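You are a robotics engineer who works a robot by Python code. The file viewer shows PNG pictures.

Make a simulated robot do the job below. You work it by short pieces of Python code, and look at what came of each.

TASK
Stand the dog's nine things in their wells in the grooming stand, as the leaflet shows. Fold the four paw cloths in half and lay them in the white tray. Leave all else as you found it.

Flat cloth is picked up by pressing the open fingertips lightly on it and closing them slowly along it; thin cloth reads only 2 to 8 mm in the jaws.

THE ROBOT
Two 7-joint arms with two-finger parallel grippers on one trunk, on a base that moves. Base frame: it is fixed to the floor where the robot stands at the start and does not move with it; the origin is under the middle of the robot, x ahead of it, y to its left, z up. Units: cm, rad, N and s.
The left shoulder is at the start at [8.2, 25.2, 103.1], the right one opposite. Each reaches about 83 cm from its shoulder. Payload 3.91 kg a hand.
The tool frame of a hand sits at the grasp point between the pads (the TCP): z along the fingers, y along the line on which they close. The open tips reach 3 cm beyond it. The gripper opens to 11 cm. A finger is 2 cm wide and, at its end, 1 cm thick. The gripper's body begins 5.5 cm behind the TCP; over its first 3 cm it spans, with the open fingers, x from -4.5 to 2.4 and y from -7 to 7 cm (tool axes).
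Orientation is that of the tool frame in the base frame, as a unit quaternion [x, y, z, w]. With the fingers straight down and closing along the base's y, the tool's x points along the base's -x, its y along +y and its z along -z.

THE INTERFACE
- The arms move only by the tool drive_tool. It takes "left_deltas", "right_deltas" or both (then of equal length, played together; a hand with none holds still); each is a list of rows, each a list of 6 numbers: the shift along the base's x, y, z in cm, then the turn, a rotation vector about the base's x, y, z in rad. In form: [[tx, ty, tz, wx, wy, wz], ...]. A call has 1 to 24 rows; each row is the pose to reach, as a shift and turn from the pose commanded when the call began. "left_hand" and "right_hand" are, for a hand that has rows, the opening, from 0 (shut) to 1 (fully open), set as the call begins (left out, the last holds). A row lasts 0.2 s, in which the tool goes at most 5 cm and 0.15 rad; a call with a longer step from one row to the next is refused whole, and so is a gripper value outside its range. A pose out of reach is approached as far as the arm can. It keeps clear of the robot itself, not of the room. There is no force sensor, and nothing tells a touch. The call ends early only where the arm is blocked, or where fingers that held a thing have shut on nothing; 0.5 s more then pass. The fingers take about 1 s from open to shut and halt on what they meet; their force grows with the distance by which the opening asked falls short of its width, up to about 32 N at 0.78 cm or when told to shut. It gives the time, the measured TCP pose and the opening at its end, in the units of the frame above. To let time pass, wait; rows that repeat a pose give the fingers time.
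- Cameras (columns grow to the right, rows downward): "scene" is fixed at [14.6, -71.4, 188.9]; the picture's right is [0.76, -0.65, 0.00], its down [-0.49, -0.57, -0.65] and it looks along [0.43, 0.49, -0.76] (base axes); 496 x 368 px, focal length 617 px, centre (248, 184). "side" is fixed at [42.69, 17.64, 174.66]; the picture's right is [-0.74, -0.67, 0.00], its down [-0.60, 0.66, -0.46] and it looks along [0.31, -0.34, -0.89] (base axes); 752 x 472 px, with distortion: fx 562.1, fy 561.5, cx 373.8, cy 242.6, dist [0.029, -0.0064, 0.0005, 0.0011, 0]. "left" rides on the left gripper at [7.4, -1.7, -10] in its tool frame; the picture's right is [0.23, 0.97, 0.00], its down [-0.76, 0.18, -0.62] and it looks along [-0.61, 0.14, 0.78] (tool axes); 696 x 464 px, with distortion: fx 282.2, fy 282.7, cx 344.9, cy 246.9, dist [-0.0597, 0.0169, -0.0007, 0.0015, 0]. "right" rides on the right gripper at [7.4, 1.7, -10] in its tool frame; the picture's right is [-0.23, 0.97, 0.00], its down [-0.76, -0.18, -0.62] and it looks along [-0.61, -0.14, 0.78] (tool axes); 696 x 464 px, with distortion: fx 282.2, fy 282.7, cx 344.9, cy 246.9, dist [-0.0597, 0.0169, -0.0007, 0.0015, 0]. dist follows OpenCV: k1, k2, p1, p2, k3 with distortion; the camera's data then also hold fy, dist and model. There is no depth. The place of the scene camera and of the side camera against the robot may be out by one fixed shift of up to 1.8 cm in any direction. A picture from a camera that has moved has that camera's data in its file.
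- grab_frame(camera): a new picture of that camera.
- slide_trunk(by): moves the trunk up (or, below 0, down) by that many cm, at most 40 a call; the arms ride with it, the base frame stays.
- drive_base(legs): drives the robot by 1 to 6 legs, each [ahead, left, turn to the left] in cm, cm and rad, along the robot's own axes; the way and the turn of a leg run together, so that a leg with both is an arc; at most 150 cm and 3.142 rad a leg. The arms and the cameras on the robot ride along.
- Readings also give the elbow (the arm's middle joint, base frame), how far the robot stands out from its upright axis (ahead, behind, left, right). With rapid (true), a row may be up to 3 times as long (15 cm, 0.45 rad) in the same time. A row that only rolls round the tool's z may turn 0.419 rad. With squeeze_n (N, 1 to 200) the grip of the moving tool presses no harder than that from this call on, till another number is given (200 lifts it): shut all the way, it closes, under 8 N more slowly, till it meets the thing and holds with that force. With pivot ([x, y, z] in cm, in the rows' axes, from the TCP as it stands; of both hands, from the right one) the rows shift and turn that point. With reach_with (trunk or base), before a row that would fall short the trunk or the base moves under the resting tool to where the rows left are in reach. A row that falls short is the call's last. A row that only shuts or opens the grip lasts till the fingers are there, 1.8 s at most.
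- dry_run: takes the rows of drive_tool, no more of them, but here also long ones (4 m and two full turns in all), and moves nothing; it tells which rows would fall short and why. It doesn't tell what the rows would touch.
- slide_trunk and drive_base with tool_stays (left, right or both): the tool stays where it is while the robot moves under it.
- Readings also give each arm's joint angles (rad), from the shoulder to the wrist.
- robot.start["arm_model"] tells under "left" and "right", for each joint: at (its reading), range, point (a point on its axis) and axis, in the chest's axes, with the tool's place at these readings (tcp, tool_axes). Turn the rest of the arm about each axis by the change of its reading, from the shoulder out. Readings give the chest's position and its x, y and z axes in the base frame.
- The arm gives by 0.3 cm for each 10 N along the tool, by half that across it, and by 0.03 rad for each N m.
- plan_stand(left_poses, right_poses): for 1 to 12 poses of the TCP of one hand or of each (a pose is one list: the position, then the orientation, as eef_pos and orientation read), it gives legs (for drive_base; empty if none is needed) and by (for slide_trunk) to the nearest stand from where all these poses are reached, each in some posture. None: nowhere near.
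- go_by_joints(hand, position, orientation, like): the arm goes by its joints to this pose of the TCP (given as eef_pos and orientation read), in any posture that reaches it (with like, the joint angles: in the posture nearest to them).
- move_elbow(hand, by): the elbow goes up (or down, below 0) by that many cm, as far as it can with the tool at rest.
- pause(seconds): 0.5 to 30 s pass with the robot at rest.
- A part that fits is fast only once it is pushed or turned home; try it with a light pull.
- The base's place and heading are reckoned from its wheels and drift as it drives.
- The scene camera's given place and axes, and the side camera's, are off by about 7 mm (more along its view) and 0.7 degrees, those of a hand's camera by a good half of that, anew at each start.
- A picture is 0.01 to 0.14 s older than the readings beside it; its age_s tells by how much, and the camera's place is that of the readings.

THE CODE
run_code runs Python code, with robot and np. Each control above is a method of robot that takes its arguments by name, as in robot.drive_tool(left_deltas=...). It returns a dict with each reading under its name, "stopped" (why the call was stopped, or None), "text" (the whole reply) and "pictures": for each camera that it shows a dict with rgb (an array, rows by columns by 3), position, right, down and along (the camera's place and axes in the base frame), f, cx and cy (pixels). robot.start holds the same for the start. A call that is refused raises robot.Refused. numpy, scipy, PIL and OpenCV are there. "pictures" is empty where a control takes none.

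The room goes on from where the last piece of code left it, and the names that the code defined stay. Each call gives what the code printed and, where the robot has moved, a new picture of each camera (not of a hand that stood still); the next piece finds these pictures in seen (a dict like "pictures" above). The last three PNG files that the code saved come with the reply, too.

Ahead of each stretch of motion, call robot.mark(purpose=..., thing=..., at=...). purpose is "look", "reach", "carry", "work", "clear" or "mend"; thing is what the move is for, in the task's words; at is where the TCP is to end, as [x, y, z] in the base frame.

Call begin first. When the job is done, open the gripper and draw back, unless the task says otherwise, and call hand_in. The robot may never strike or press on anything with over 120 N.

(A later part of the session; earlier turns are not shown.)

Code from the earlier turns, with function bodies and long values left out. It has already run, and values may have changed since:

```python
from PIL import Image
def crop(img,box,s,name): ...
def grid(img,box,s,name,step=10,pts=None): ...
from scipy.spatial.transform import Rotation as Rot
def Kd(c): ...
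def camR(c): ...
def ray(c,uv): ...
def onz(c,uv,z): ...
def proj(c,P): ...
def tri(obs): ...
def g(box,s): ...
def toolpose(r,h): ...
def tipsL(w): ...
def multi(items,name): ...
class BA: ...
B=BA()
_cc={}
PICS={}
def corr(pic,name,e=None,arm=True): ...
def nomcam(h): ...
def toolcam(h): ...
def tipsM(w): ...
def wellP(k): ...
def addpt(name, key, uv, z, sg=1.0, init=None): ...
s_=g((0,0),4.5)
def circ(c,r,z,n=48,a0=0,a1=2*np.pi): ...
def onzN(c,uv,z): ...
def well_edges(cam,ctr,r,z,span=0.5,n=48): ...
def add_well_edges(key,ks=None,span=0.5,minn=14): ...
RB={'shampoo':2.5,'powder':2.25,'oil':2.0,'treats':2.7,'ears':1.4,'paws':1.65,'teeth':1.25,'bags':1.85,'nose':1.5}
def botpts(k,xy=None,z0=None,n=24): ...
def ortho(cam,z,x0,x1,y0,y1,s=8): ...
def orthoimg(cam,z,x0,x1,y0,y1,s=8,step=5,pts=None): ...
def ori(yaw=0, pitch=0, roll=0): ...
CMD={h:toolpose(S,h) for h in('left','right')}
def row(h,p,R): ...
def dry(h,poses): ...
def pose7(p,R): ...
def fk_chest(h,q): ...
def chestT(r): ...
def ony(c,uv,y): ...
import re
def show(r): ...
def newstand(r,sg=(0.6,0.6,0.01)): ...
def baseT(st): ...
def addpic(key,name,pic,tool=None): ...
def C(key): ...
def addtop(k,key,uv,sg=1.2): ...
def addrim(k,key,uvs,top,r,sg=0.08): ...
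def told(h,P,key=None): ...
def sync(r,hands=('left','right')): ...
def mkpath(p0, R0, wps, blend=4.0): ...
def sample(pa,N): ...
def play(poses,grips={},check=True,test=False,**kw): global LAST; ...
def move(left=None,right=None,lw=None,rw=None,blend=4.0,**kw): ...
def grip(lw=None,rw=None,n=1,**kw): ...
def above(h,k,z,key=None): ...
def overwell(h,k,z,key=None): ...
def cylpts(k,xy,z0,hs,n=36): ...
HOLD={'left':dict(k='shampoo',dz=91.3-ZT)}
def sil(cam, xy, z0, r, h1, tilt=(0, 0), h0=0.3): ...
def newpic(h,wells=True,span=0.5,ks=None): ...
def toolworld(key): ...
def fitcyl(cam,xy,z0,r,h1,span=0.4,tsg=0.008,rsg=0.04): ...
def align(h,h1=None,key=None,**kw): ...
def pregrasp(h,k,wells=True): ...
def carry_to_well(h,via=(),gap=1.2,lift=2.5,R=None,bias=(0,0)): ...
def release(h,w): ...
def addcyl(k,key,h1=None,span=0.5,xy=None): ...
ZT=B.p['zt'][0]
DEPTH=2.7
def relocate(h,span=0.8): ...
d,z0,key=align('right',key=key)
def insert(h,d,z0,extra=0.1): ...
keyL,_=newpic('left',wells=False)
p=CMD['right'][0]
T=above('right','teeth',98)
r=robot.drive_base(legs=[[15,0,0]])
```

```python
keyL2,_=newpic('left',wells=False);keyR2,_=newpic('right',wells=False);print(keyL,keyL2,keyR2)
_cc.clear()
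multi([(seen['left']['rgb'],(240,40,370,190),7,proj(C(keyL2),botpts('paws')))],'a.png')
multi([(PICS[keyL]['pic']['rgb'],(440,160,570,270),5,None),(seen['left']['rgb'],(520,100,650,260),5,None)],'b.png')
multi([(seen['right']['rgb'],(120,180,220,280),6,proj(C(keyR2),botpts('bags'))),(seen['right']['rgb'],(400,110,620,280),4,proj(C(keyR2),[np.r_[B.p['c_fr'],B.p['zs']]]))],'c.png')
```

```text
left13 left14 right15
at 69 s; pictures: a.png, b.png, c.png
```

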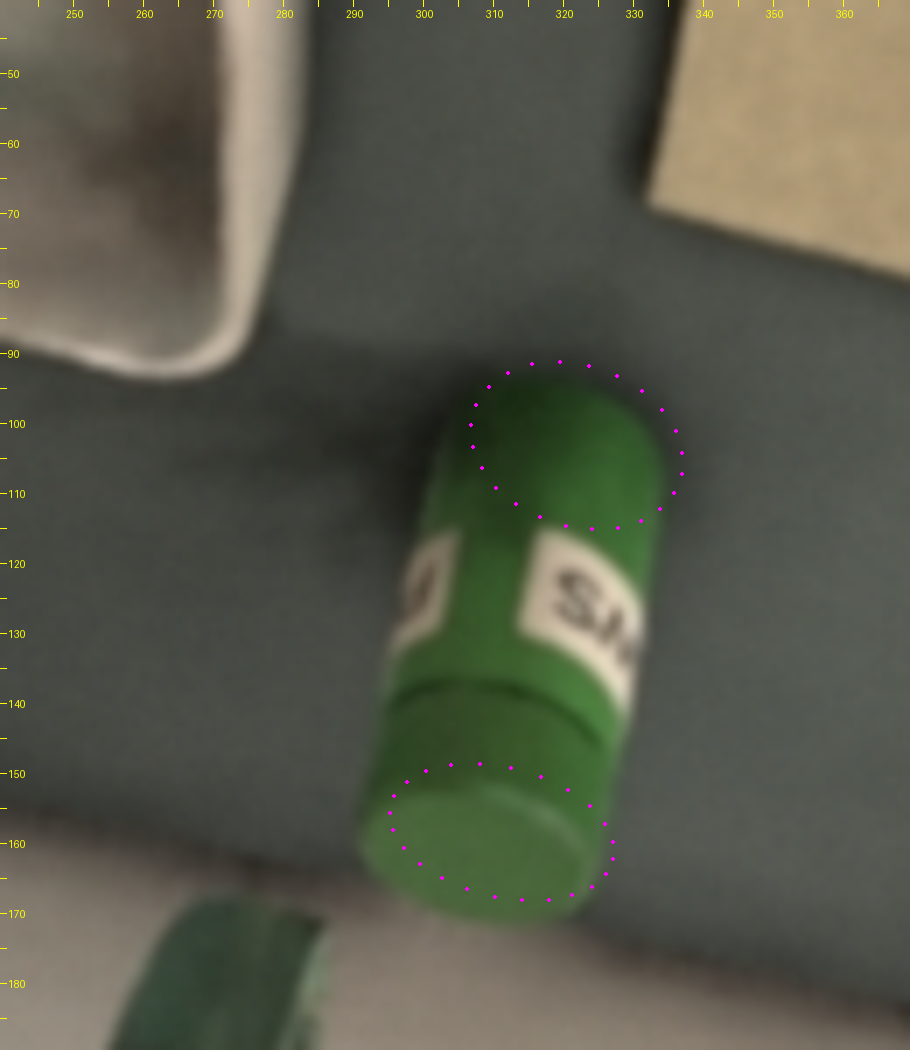

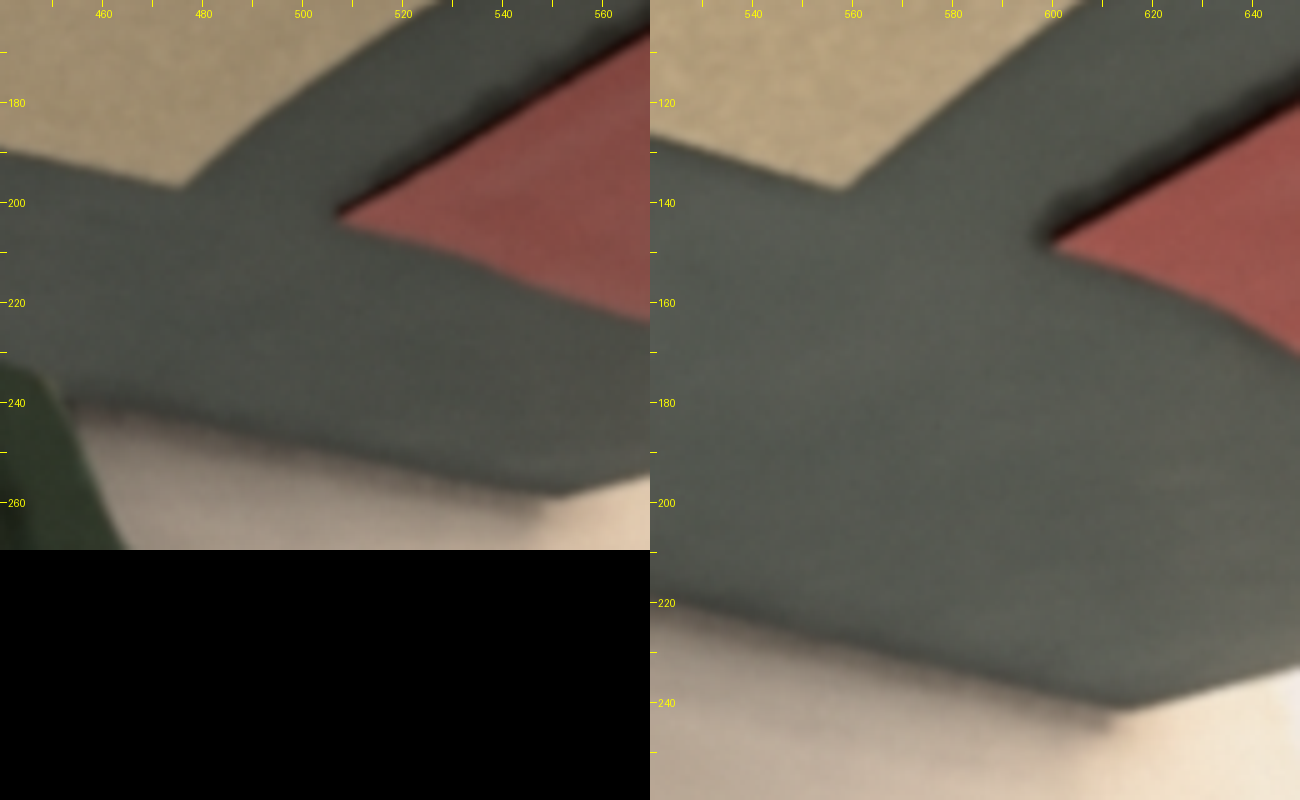

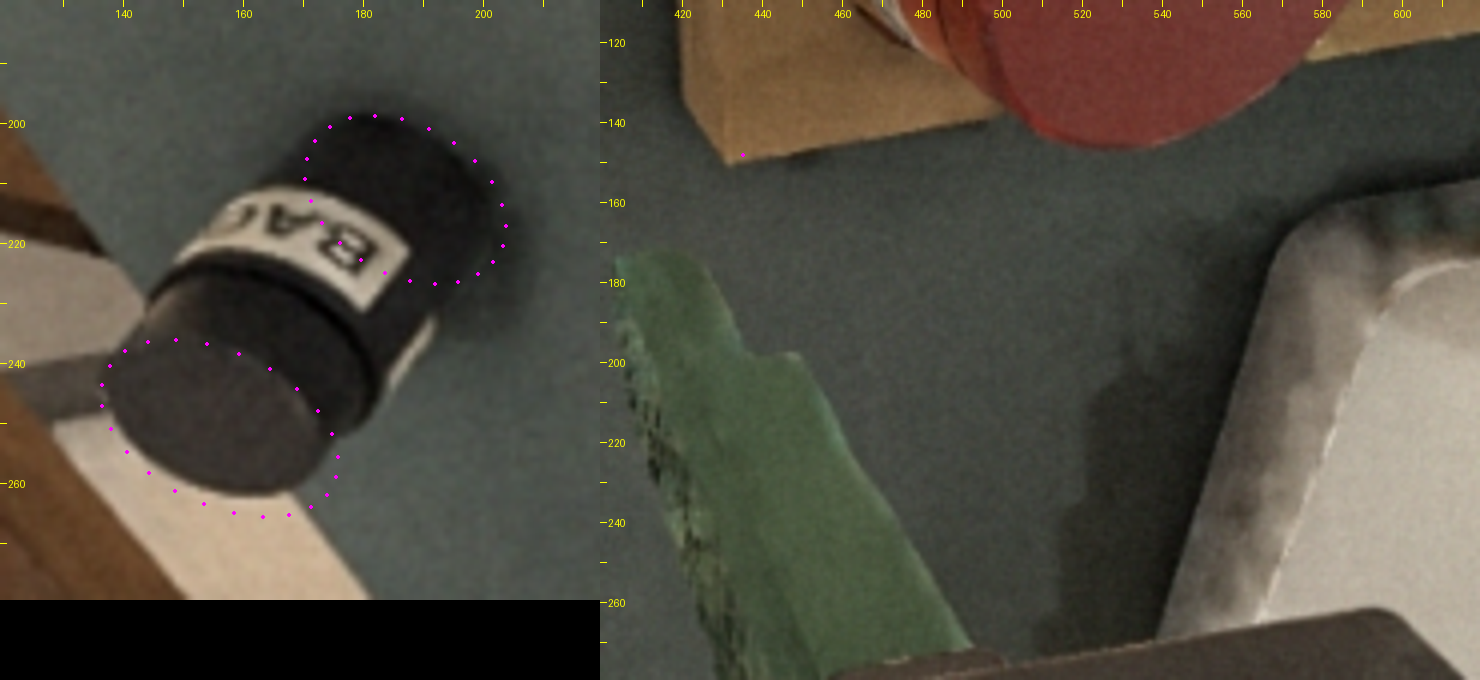

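```python
k13,k14,k15='left13','left14','right15'
addtop('paws',k14,(240+476/7-0.5,40+852/7-0.5),1.0)
RB['paws']=1.7;u=addcyl('paws',k14,xy=B.p['b_paws'][:2]+[0.2,-0.3],h1=2)
addpt('beige_fr',k13,(317,159.2),'zc',1.2);addpt('beige_fr',k14,(332,68.8),'zc',1.2)
addpt('beige_fl','scene0',s_(821,117),'zc');addpt('beige_fl',k13,(476,197.5),'zc',1.2);addpt('beige_fl',k14,(557.7,138),'zc',1.2)
addpt('red_fr','scene0',s_(770,86),'zc');addpt('red_fr',k13,(506,203.5),'zc',1.2);addpt('red_fr',k14,(599,148.8),'zc',1.2)
addpt('c_fr',k15,(431,150.3),'zs',1.2);addtop('bags',k15,(156,249),1.5)
B.solve()
ZT=B.p['zt'][0]
for n in('base2','base3','e_left13','e_left14','b_paws','r_paws','zt','zs','zc','beige_fr','beige_fl'):print(n,B.p[n].round(3).tolist(),B.sd[n])
PIT=28;Rg=ori(0,PIT);zt_=Rg.apply([0,0,1])
G=told('left',np.r_[B.p['b_paws'][:2],ZT+5.2]-1.4*zt_,k14);print(G)
move(left=[(G-7*zt_+[0,0,1],Rg),(G,None,2.0)],test=True)
```

```text
paws left14 [107.97  36.69  -0.     0.     1.71] 0.41
cost 287.7 n 3816 {'c_nr@right0': 2.2, 'we_paws@scene0': 1.6, 'bt_nose@right0': 1.5, 'bt_treats@left0': 1.5, 'we_paws@left3': 1.3, 'bt_bags@right7': 1.5}
base2 [-0.23, -0.046, 0.001] [0.2  0.22 0.  ]
base3 [-0.311, -0.015, 0.004] [0.21 0.23 0.  ]
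e_left13 [-0.009, -0.02, -0.033, -0.001, 0.001, -0.0] [0.14 0.14 0.13 0.   0.   0.  ]
e_left14 [0.006, -0.007, -0.04, -0.001, 0.0, -0.0] [0.14 0.14 0.12 0.   0.   0.  ]
b_paws [107.741, 37.096, 7.216] [0.35 0.31 0.12]
r_paws [1.708] [0.04]
zt [80.888] [0.23]
zs [85.194] [0.22]
zc [81.227] [0.26]
beige_fr [102.584, 37.86] [0.35 0.3 ]
beige_fl [103.421, 63.007] [0.41 0.42]
[107.5   36.89  87.34]
9 rows: every row is in reach
at 69 s; pictures: scene, side
```

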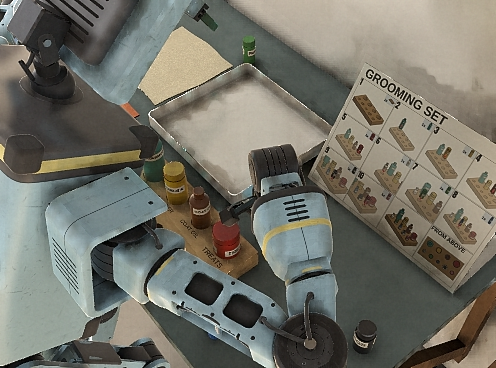

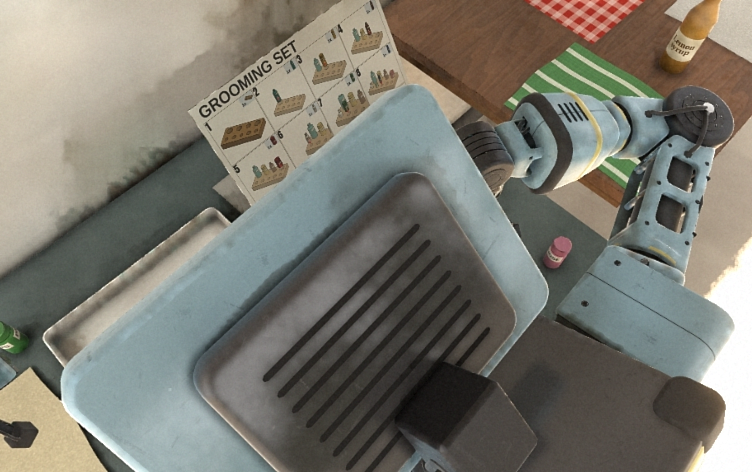

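```python
print(onz(C(k14),(268,92),85))
robot.mark(purpose='reach',thing='paws jar',at=G.tolist())
r=move(left=[(G-7*zt_+[0,0,1],Rg),(G,None,2.0)])
```

```text
[103.2   32.82  85.  ]
left t 71.3 at [107.46  36.88  87.34] err [-0.04 -0.01  0.  ] [-0.08 -0.02 -0.14] w 5.96 q [1.892, 0.4, -1.511, 0.73, -1.85, 1.0, -2.744]
at 71 s; pictures: scene, left, side
```

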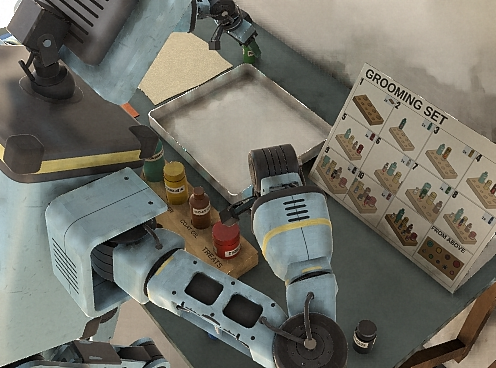

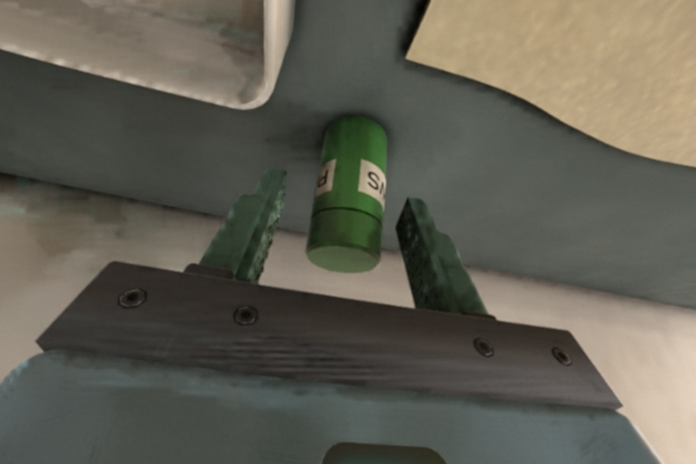

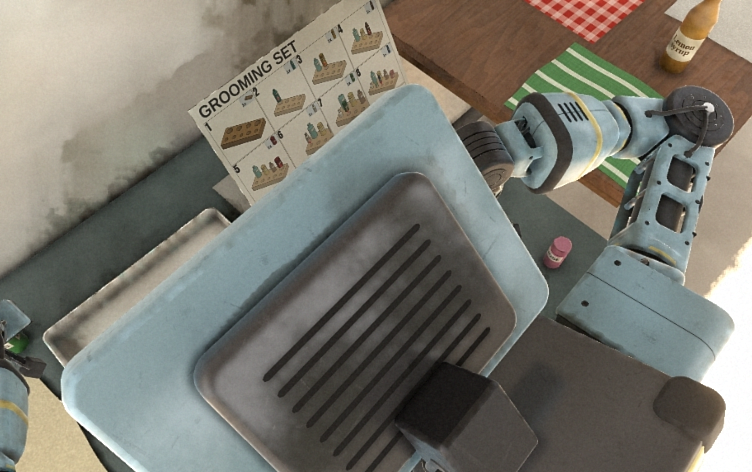

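```python
off,key=pregrasp('left','paws',wells=False)
```

```text
paws tcp [107.03  37.09  87.36] bottle [107.69  37.06] off [ 0.65 -0.03] tilt [0.01 0.01] r 1.69 rms 0.89 dz 6.48
at 71 s; pictures: pre_left.png
```

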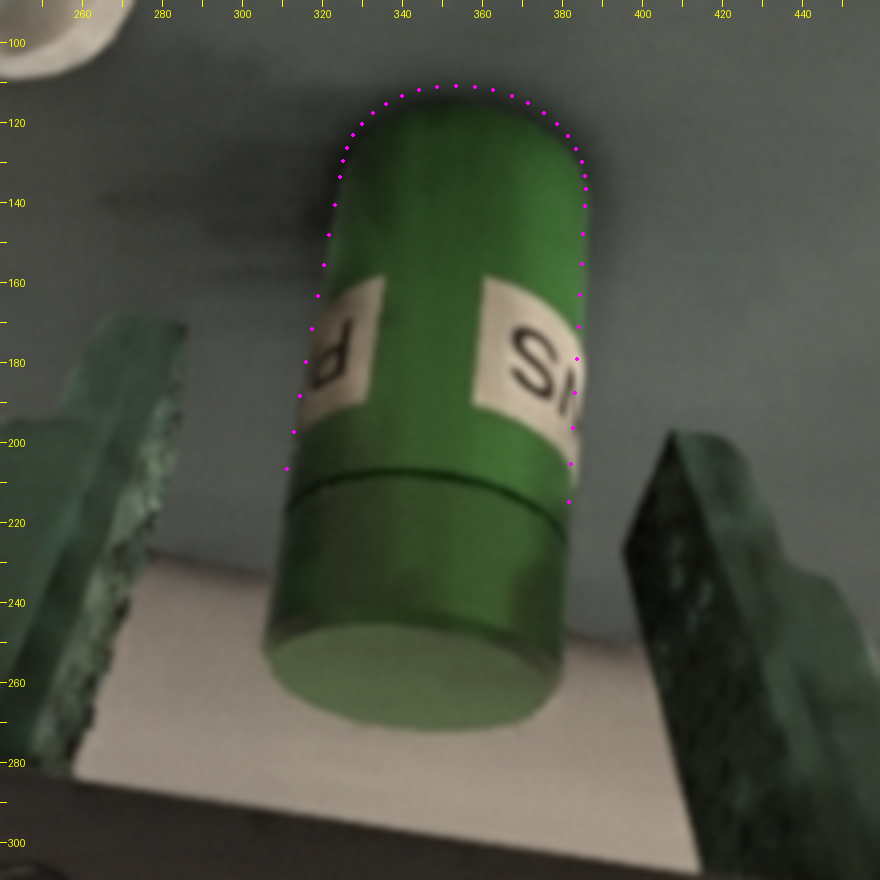

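```python
r=grip(lw=0,squeeze_n=12)
p=CMD['left'][0]
robot.mark(purpose='carry',thing='paws jar',at=[51.6,9.6,89])
r=move(left=[(p+[-1,0,7],None,3),((69,33,99.5),None)],blend=4)
r=robot.drive_base(legs=[[-17,0,0]]);show(r);LAST=r;sync(r);newstand(r,(0.4,0.4,0.008))
```

```text
left t 73.8 at [107.46  36.94  87.37] err [-0.04  0.05  0.03] [ 0.03 -0.13 -0.11] w 3.44 q [1.892, 0.401, -1.511, 0.731, -1.852, 1.0, -2.742]
NOT MOVED: 14 left hand would fall short: row 13, 14 (row 13: joint 4 at its end (1 is at the shoulder); short by 1.7 cm and 0.0 rad; the last pose is in reach with the trunk moved by 10.0 cm; with reach_with the robot looks for a place from which the rows are in reach)
Traceback (most recent call last):
  File "code45", line 5, in <module>
    r=move(left=[(p+[-1,0,7],None,3),((69,33,99.5),None)],blend=4)
  File "code14", line 59, in move
    return play({h:sample(p,N) for h,p in pa.items()},{h:w for h,w in(('left',lw),('right',rw)) if w is not None},**kw)
  File "code14", line 45, in play
    if 'every row is in reach' not in d or 'fall short' in d: print('NOT MOVED:',N,d);raise RuntimeError('dry run')
                                                                                      ^^^^^^^^^^^^^^^^^^^^^^^^^^^^^
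RuntimeError: dry run
at 74 s; pictures: scene, left, side
```

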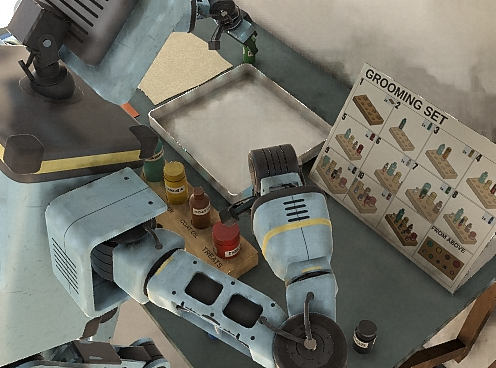

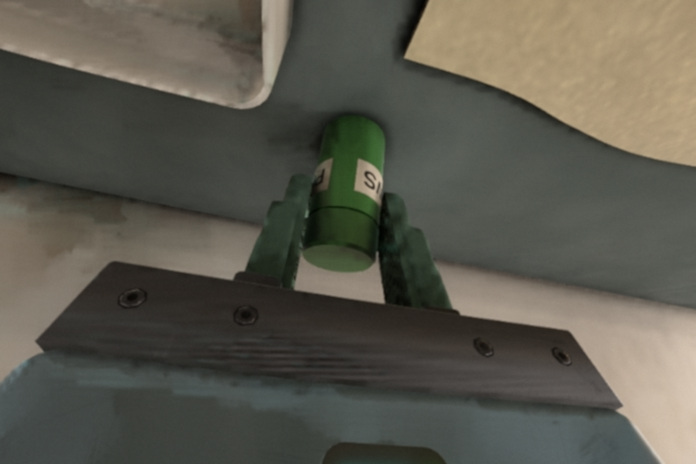

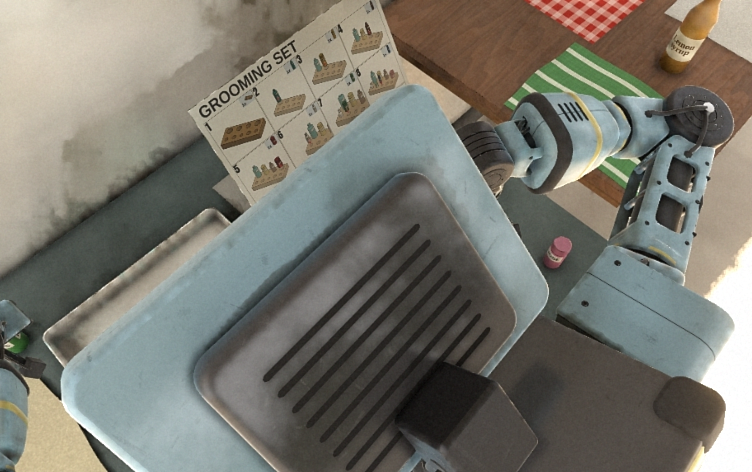

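```python
r=move(left=[(p+[-1,0,7],None,3),((77,32,99.5),None)],blend=4)
r=robot.drive_base(legs=[[-17,0,0]]);show(r);LAST=r;sync(r);newstand(r,(0.4,0.4,0.008))
HOLD['left'].update(dz=6.4,off=np.array([0.75,0]))
T=overwell('left','paws',B.p['zs'][0]+6.4+1.6)-[0.75,0,0]
wp=[((51,25,99.5),None),(np.r_[T[:2],99],None),(T,None,2)]
move(left=wp,blend=[5,3],test=True)
```

```text
left t 76.8 at [76.93 32.01 99.56] err [-0.07  0.01  0.06] [-0.08 -0.02 -0.14] w 3.44 q [2.119, 1.023, -1.515, 2.325, -1.939, 1.501, -1.827]
{'stopped': None, 't': 78.9, 'left_eef_pos': [60.09, 31.96, 99.58], 'left_orientation': [0.001, 0.971, 0.001, 0.241], 'left_width': 3.44, 'left_joint angles': [2.117, 1.018, -1.511, 2.321, -1.939, 1.506, -1.826], 'right_eef_pos': [45.06, -22.87, 98.09], 'right_orientation': [0.005, 1.0, 0.003, 0.002], 'right_width': 5.0, 'right_joint angles': [1.901, 1.396, -1.227, 2.489, 1.709, -1.703, 1.098], 'trunk travel left (down, up)': [-39.2, 12.3], 'robot x, y, heading': [13.54, 9.09, -0.008], 'stands out': [48.0, 29.0, 58.0, 64.0], 'chest position': [18.4, 9.1, 113.7]}
11 rows: left hand would fall short: row 4 (row 4: joint 4 at its end (1 is at the shoulder); short by 2.1 cm and 0.0 rad; another posture of the arm reaches the last pose; with reach_with the robot looks for a place from which the rows are in reach)
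at 79 s; pictures: scene, right, left, side
```

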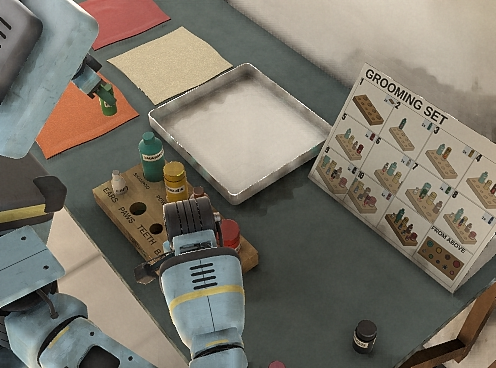

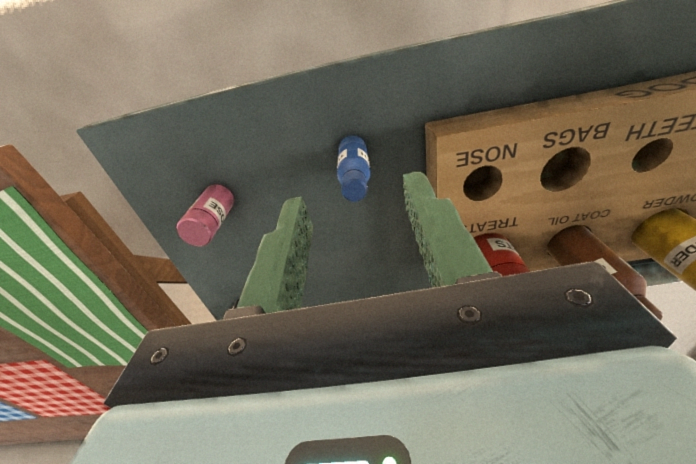

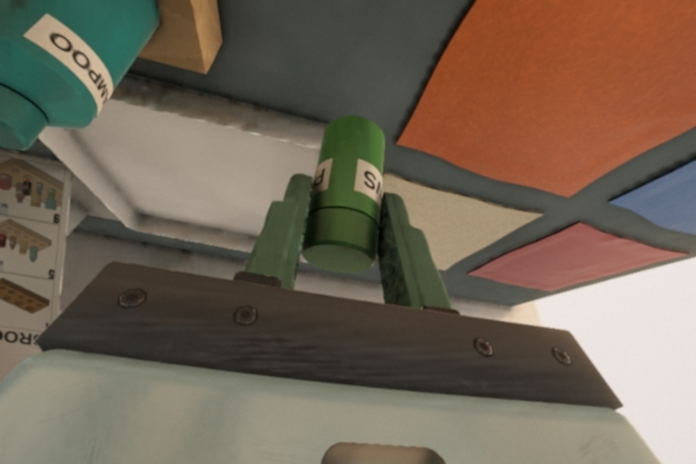

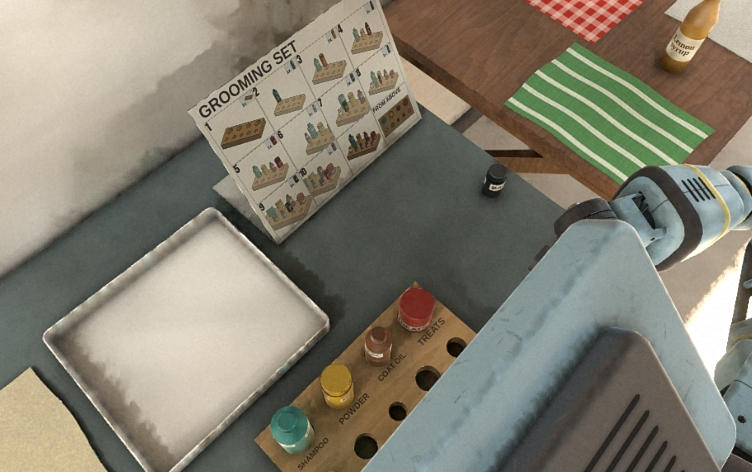

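```python
keyR=relocate('right')
T=overwell('left','paws',B.p['zs'][0]+6.4+1.6)-[0.75,0,0]
wp=[((52.3,21,99.3),None),(np.r_[T[:2],98.5],None),(T,None,2)]
r=move(left=wp,blend=[5,3])
```

```text
cost 7.8 n 151 {}
base4 [-0.143, 0.118, 0.009] [0.024, 0.018, -0.07, -0.005, 0.001, 0.0]
left t 81.7 at [51.35  9.25 93.18] err [-0.03 -0.02  0.01] [ 0.11 -0.14  0.03] w 3.44 q [2.096, 0.201, -1.703, 2.232, -2.046, 1.676, -1.1]
at 82 s; pictures: scene, left, side
```

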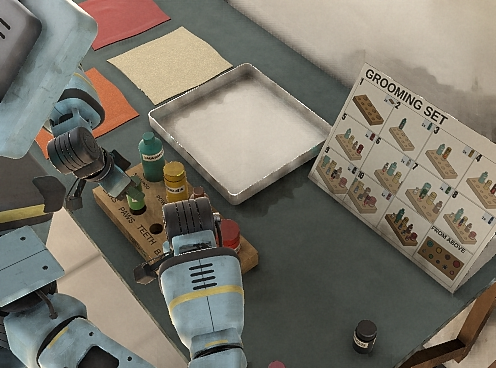

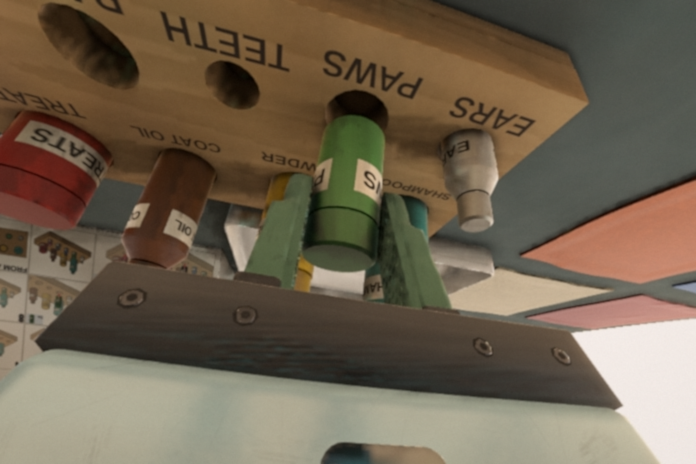

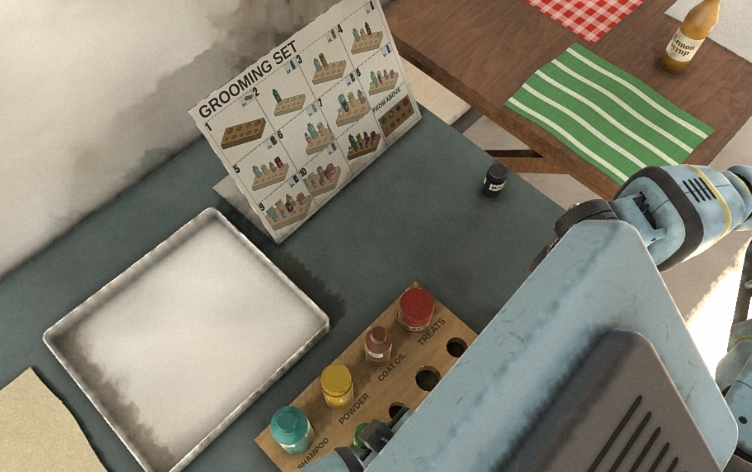

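```python
RB['paws']=1.715
d,z0,key=align('left',h1=2.5)
_cc.clear();cam=C(key);p,Rt=toolworld(key)
res=[]
for dz in(6.1,6.3,6.5,6.7):
    x,E,rms=fitcyl(cam,p[:2]+[0.75+(dz-6.4)*0.9,0],p[2]-dz,1.715,2.5,rsg=0.2);print(dz,x,round(rms,2),B.p['w_paws'][:2]-x[:2]);res.append((x,p[2]-dz))
x,zz=res[1];w=B.p['w_paws'];H_=B.p['b_paws'][2]
P=np.vstack([circ(x[:2],1.715,zz,24),circ(x[:2],1.68,zz+H_,24),circ(w,w[2],B.p['zs'][0],24)])
multi([(cam['rgb'],(290,80,410,290),4.5,proj(cam,P))],'a.png')
multi([(seen['scene']['rgb'],(115,170,165,230),12,None),(seen['scene']['rgb'],(115,170,165,230),12,proj(C('scene0'),P))],'b.png')
multi([(seen['side']['rgb'],(335,405,395,465),11,None),(seen['side']['rgb'],(335,405,395,465),11,proj(C('side0'),P))],'c.png')
```

```text
cost 13.9 n 111 {}
left18 e [-0.089, 0.053, 0.192, 0.001, 0.0, -0.005] ['we_paws@left18', 'we_teeth@left18', 'we_bags@left18']
paws left18 tcp [51.13  9.59 93.4 ] foot [51.94  9.59] z0 over stand 1.8 tilt deg [ 0.01 -0.01] r 1.697 rms 0.94 -> shift [0.06 0.03] by tcp [0.11 0.02]
6.1 [51.54  9.51  0.   -0.    1.57] 0.82 [0.45 0.11]
6.3 [51.73  9.54  0.   -0.    1.59] 0.77 [0.26 0.08]
6.5 [51.92  9.57  0.   -0.    1.61] 0.75 [0.07 0.05]
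6.7 [52.11  9.6   0.   -0.    1.64] 0.72 [-0.12  0.02]
at 82 s; pictures: a.png, b.png, c.png
```

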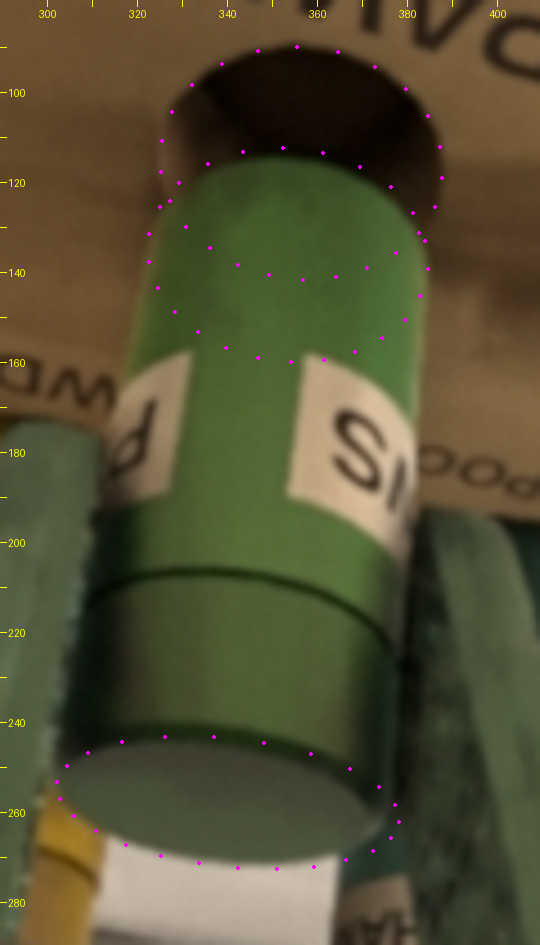

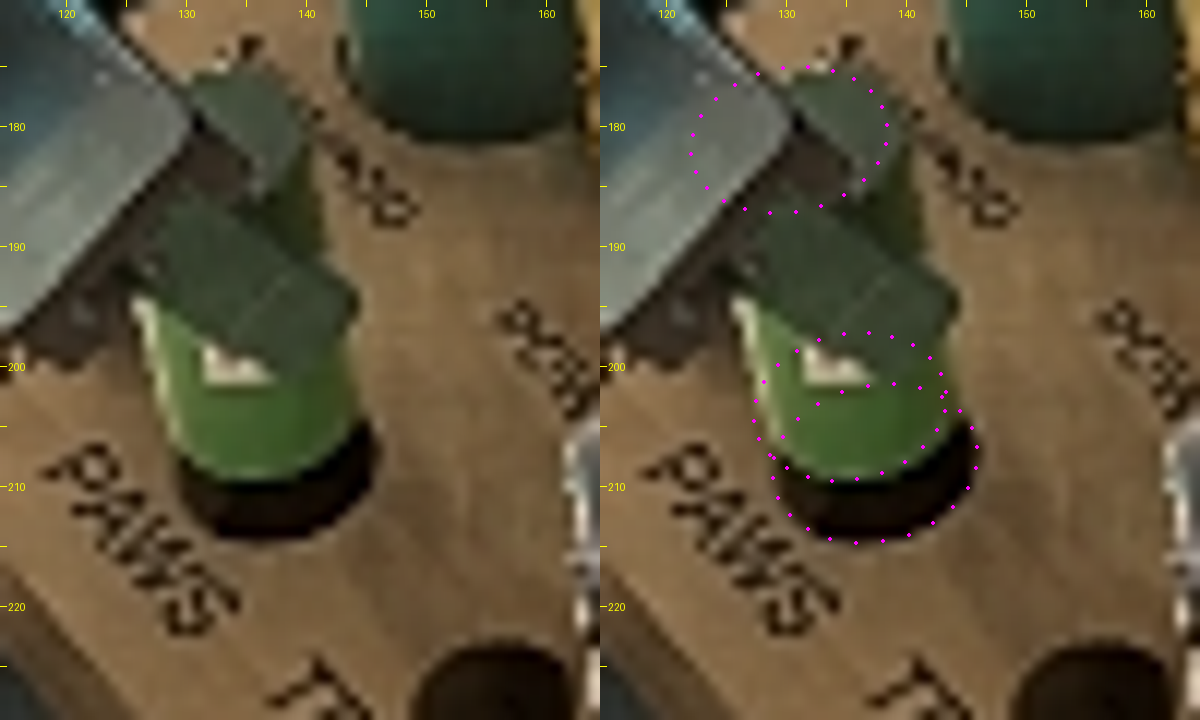

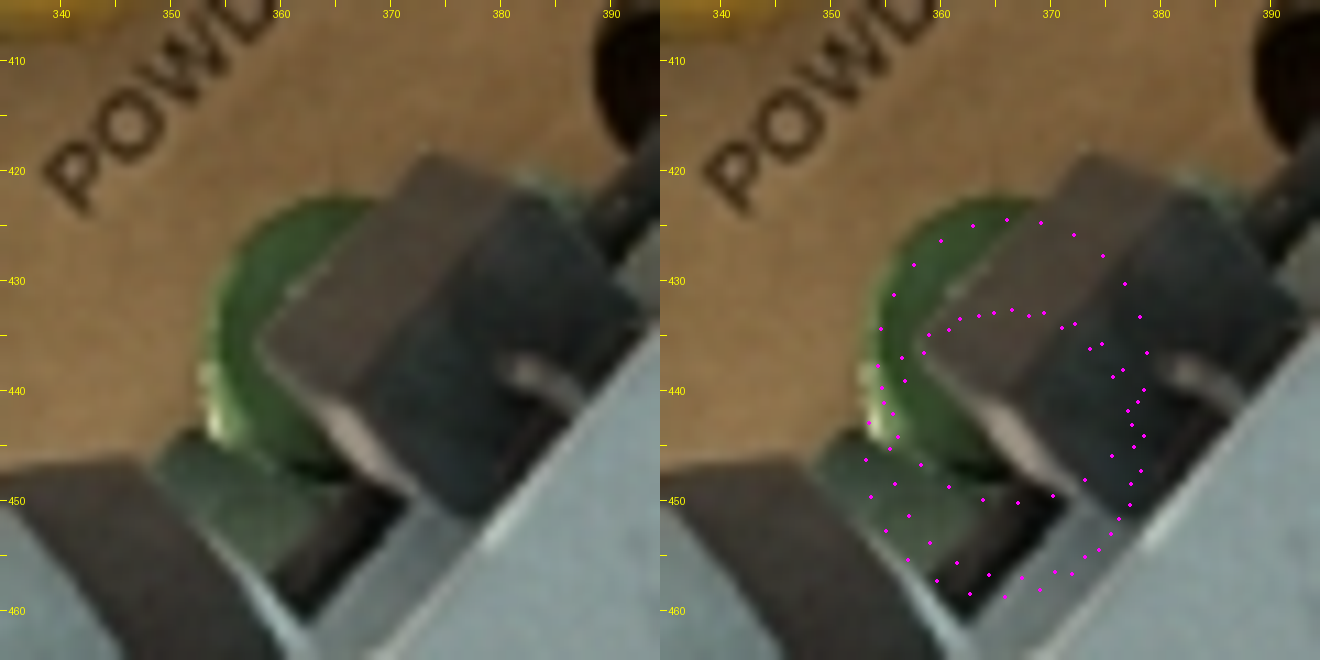

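```python
r=insert('left',np.array([0.03,0.03]),B.p['zs'][0]+1.7,extra=0.05)
```

```text
left t 83.4 at [51.35  9.29 88.77] err [-0.06 -0.01  0.05] [ 0.22 -0.14  0.05] w 3.44 q [2.026, 0.19, -1.799, 2.21, -2.162, 1.635, -1.075]
at 83 s; pictures: scene, left, side
```

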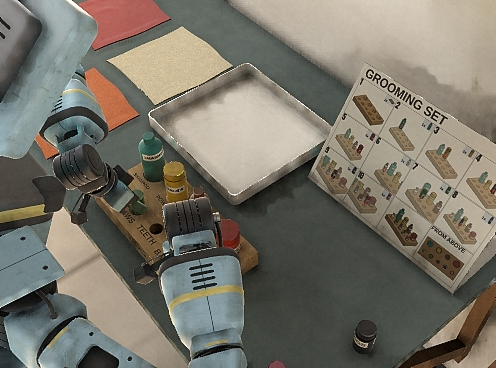

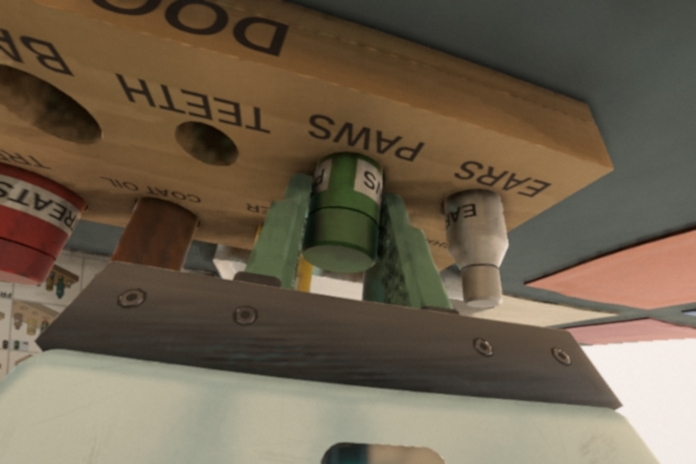

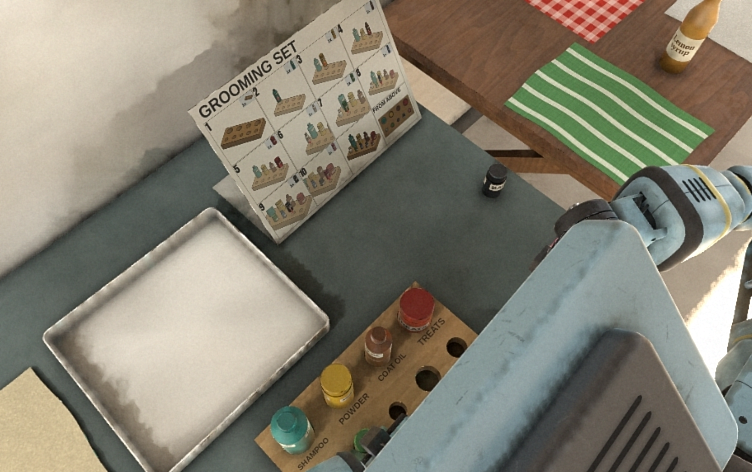

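```python
r=release('left',5.0)
p=CMD['left'][0]
r=move(left=[(p+[0,0,9.5],None),((52.5,24,100),ori(0,15)),((56,48,103),ori())],blend=[2.5,6])
RB['teeth']=1.31
GR=above('right','teeth',ZT+6.5,keyR)
robot.mark(purpose='reach',thing='teeth bottle',at=GR.tolist())
r=move(right=[(np.r_[GR[:2],94],ori()),(GR,None,2.5)],blend=2)
```

```text
left t 83.9 at [51.35  9.3  88.77] err [-0.06 -0.    0.05] [ 0.22 -0.14  0.05] w 5.02 q [2.026, 0.19, -1.799, 2.21, -2.162, 1.635, -1.075]
left t 87.2 at [ 55.96  48.05 103.  ] err [-0.04  0.05  0.  ] [-0.11  0.    0.34] w 5.02 q [2.138, 1.316, -1.381, 2.016, -1.429, 1.806, -2.41]
right t 88.7 at [ 47.08 -23.27  87.48] err [-0.02  0.02 -0.03] [-0.11  0.11 -0.23] w 5.0 q [1.646, 1.354, -1.381, 2.402, 1.361, -1.499, 1.042]
at 89 s; pictures: scene, right, left, side
```

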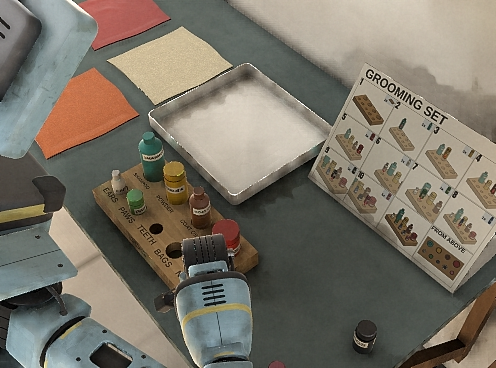

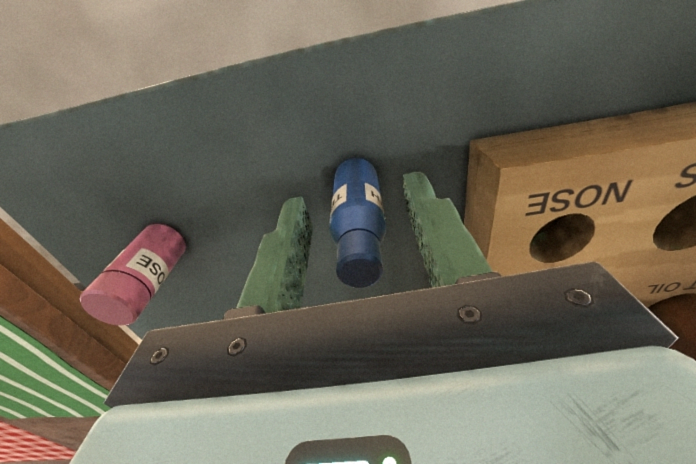

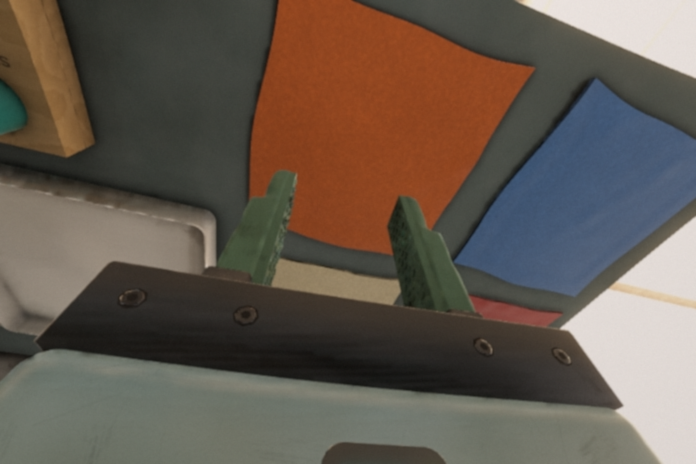

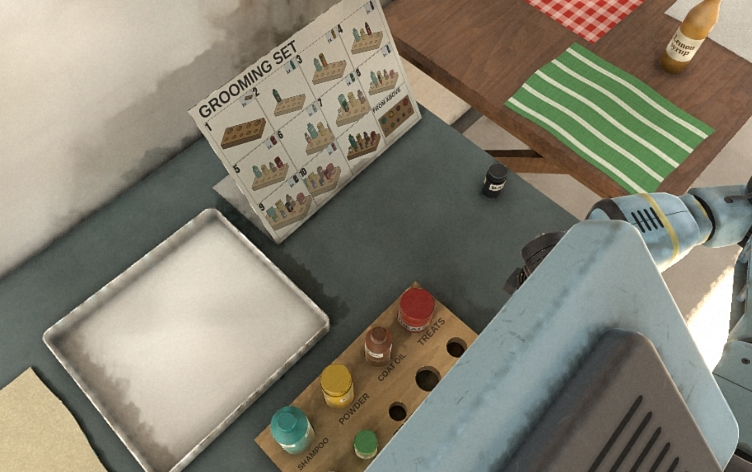

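```python
keyC,_=newpic('left',wells=False);off,key=pregrasp('right','teeth')
```

```text
cost 5.0 n 76 {}
right20 e [-0.11, 0.015, 0.046, -0.002, 0.002, 0.005] ['we_bags@right20', 'we_nose@right20']
teeth tcp [ 47.05 -22.76  87.46] bottle [ 47.32 -22.74] off [0.27 0.02] tilt [ 0.02 -0.04] r 1.31 rms 0.74 dz 6.58
at 89 s; pictures: pre_right.png
```

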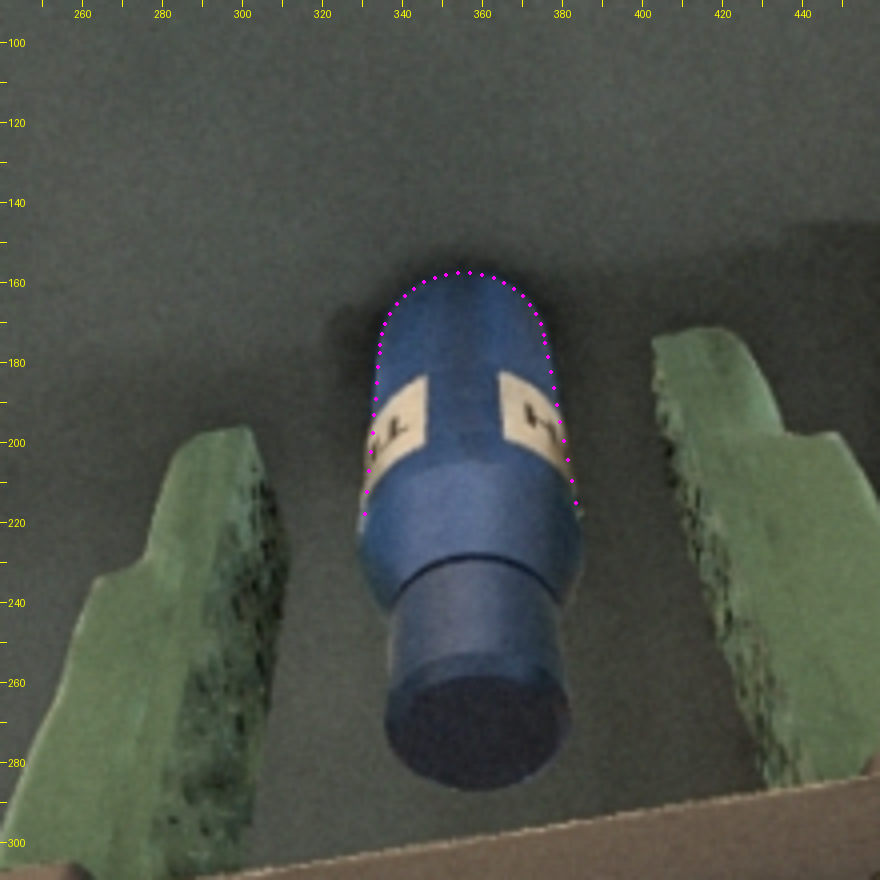

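```python
r=grip(rw=0,squeeze_n=12)
r=carry_to_well('right',bias=(0.05,0.05))
```

```text
right t 91.0 at [ 47.05 -23.28  87.53] err [-0.05  0.01  0.02] [-0.11  0.11 -0.23] w 2.59 q [1.646, 1.356, -1.379, 2.402, 1.363, -1.499, 1.04]
right t 93.6 at [51.67  2.03 92.97] err [-0.02  0.04 -0.05] [ 0.    0.34 -0.23] w 2.59 q [1.874, 0.459, -1.412, 2.117, 1.48, -1.721, 1.632]
at 94 s; pictures: scene, right, side
```

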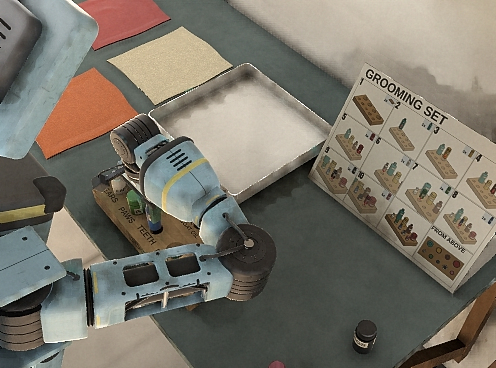

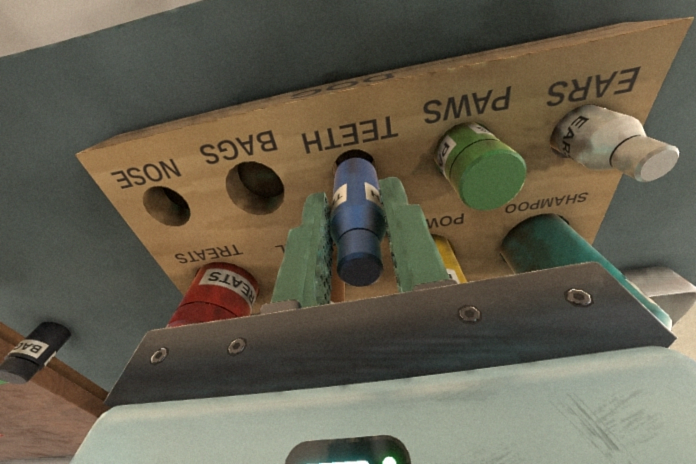

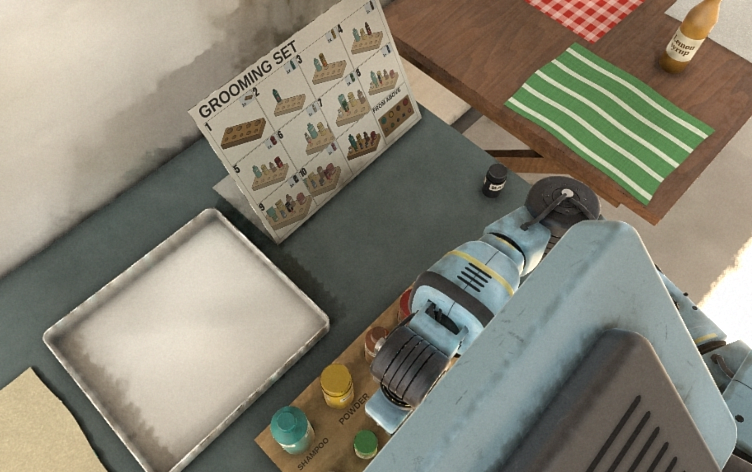

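```python
d,z0,key=align('right')
```

```text
cost 10.0 n 120 {}
right21 e [-0.043, -0.108, 0.003, -0.001, 0.001, -0.002] ['we_teeth@right21', 'we_bags@right21', 'we_nose@right21']
teeth right21 tcp [51.49  2.42 92.92] foot [51.74  2.47] z0 over stand 1.15 tilt deg [ 0.   -0.04] r 1.314 rms 0.7 -> shift [ 0.05 -0.  ] by tcp [0.02 0.05]
at 94 s; pictures: a.png
```

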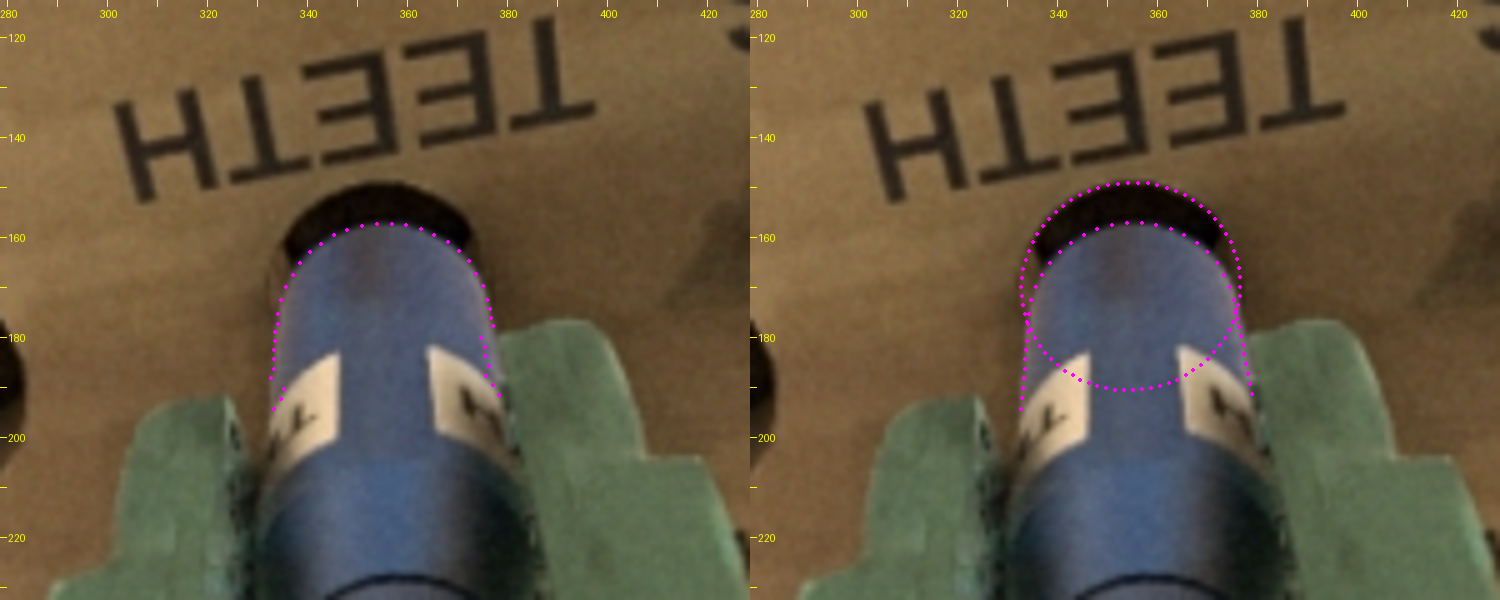

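```python
r=insert('right',np.array([0.05,0.01]),z0,extra=0.05)
assert abs(r['right_eef_pos'][2]-CMD['right'][0][2])<0.25
Image.fromarray(r['pictures']['right']['rgb']).save('a.png')
r=release('right',4.4)
p=CMD['right'][0];GR=above('right','bags',ZT+6.35)+[0.3,-0.05,0.08]
robot.mark(purpose='reach',thing='bags jar',at=GR.tolist())
r=move(right=[(p+[0,0,8],None),(np.r_[GR[:2],96],None),(GR,None,2.5)],blend=[2,3],rw=5.6)
```

```text
right t 95.0 at [51.63  2.03 89.2 ] err [-0.11  0.03  0.08] [ 0.   -0.23 -0.23] w 2.59 q [1.81, 0.466, -1.468, 2.114, 1.377, -1.676, 1.62]
Traceback (most recent call last):
  File "code54", line 3, in <module>
    Image.fromarray(r['pictures']['right']['rgb']).save('a.png')
                    ~~~~~~~~~~~~~^^^^^^^^^
KeyError: 'right'
at 95 s; pictures: scene, right, side
```

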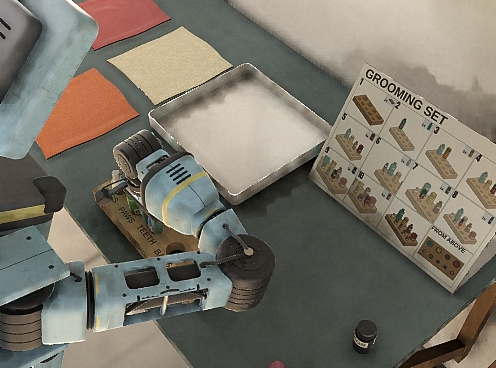

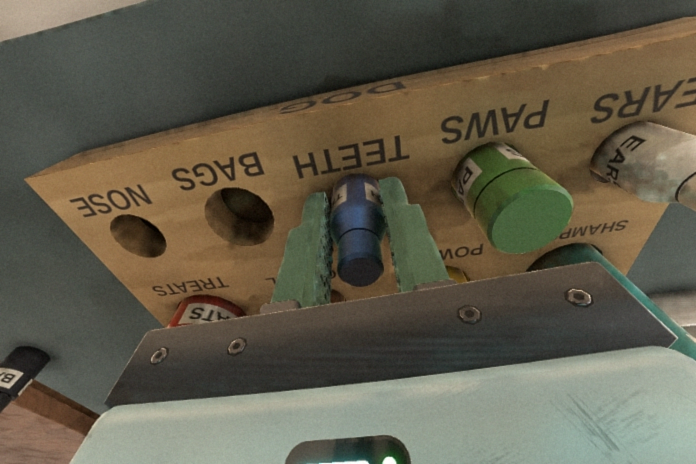

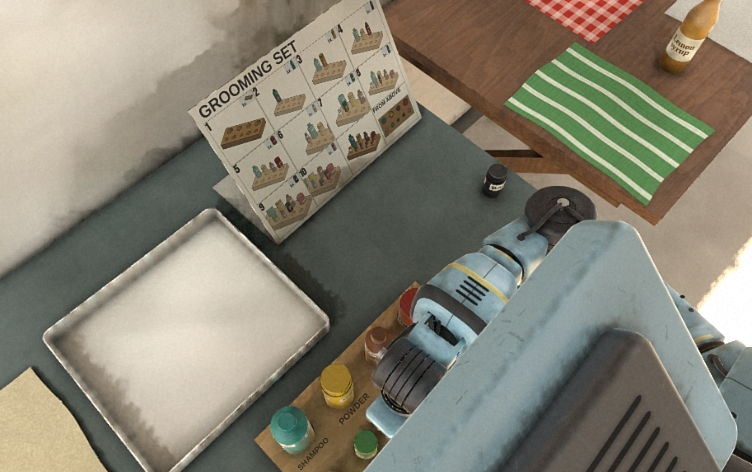

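```python
off,key=pregrasp('right','bags',wells=False)
```

```text
bags tcp [51.5   2.55 89.15] bottle [ 66.89 -42.96] off [ 15.38 -45.52] tilt [-0.02 -0.01] r 1.86 rms 0.42 dz 8.26
at 95 s; pictures: pre_right.png
```

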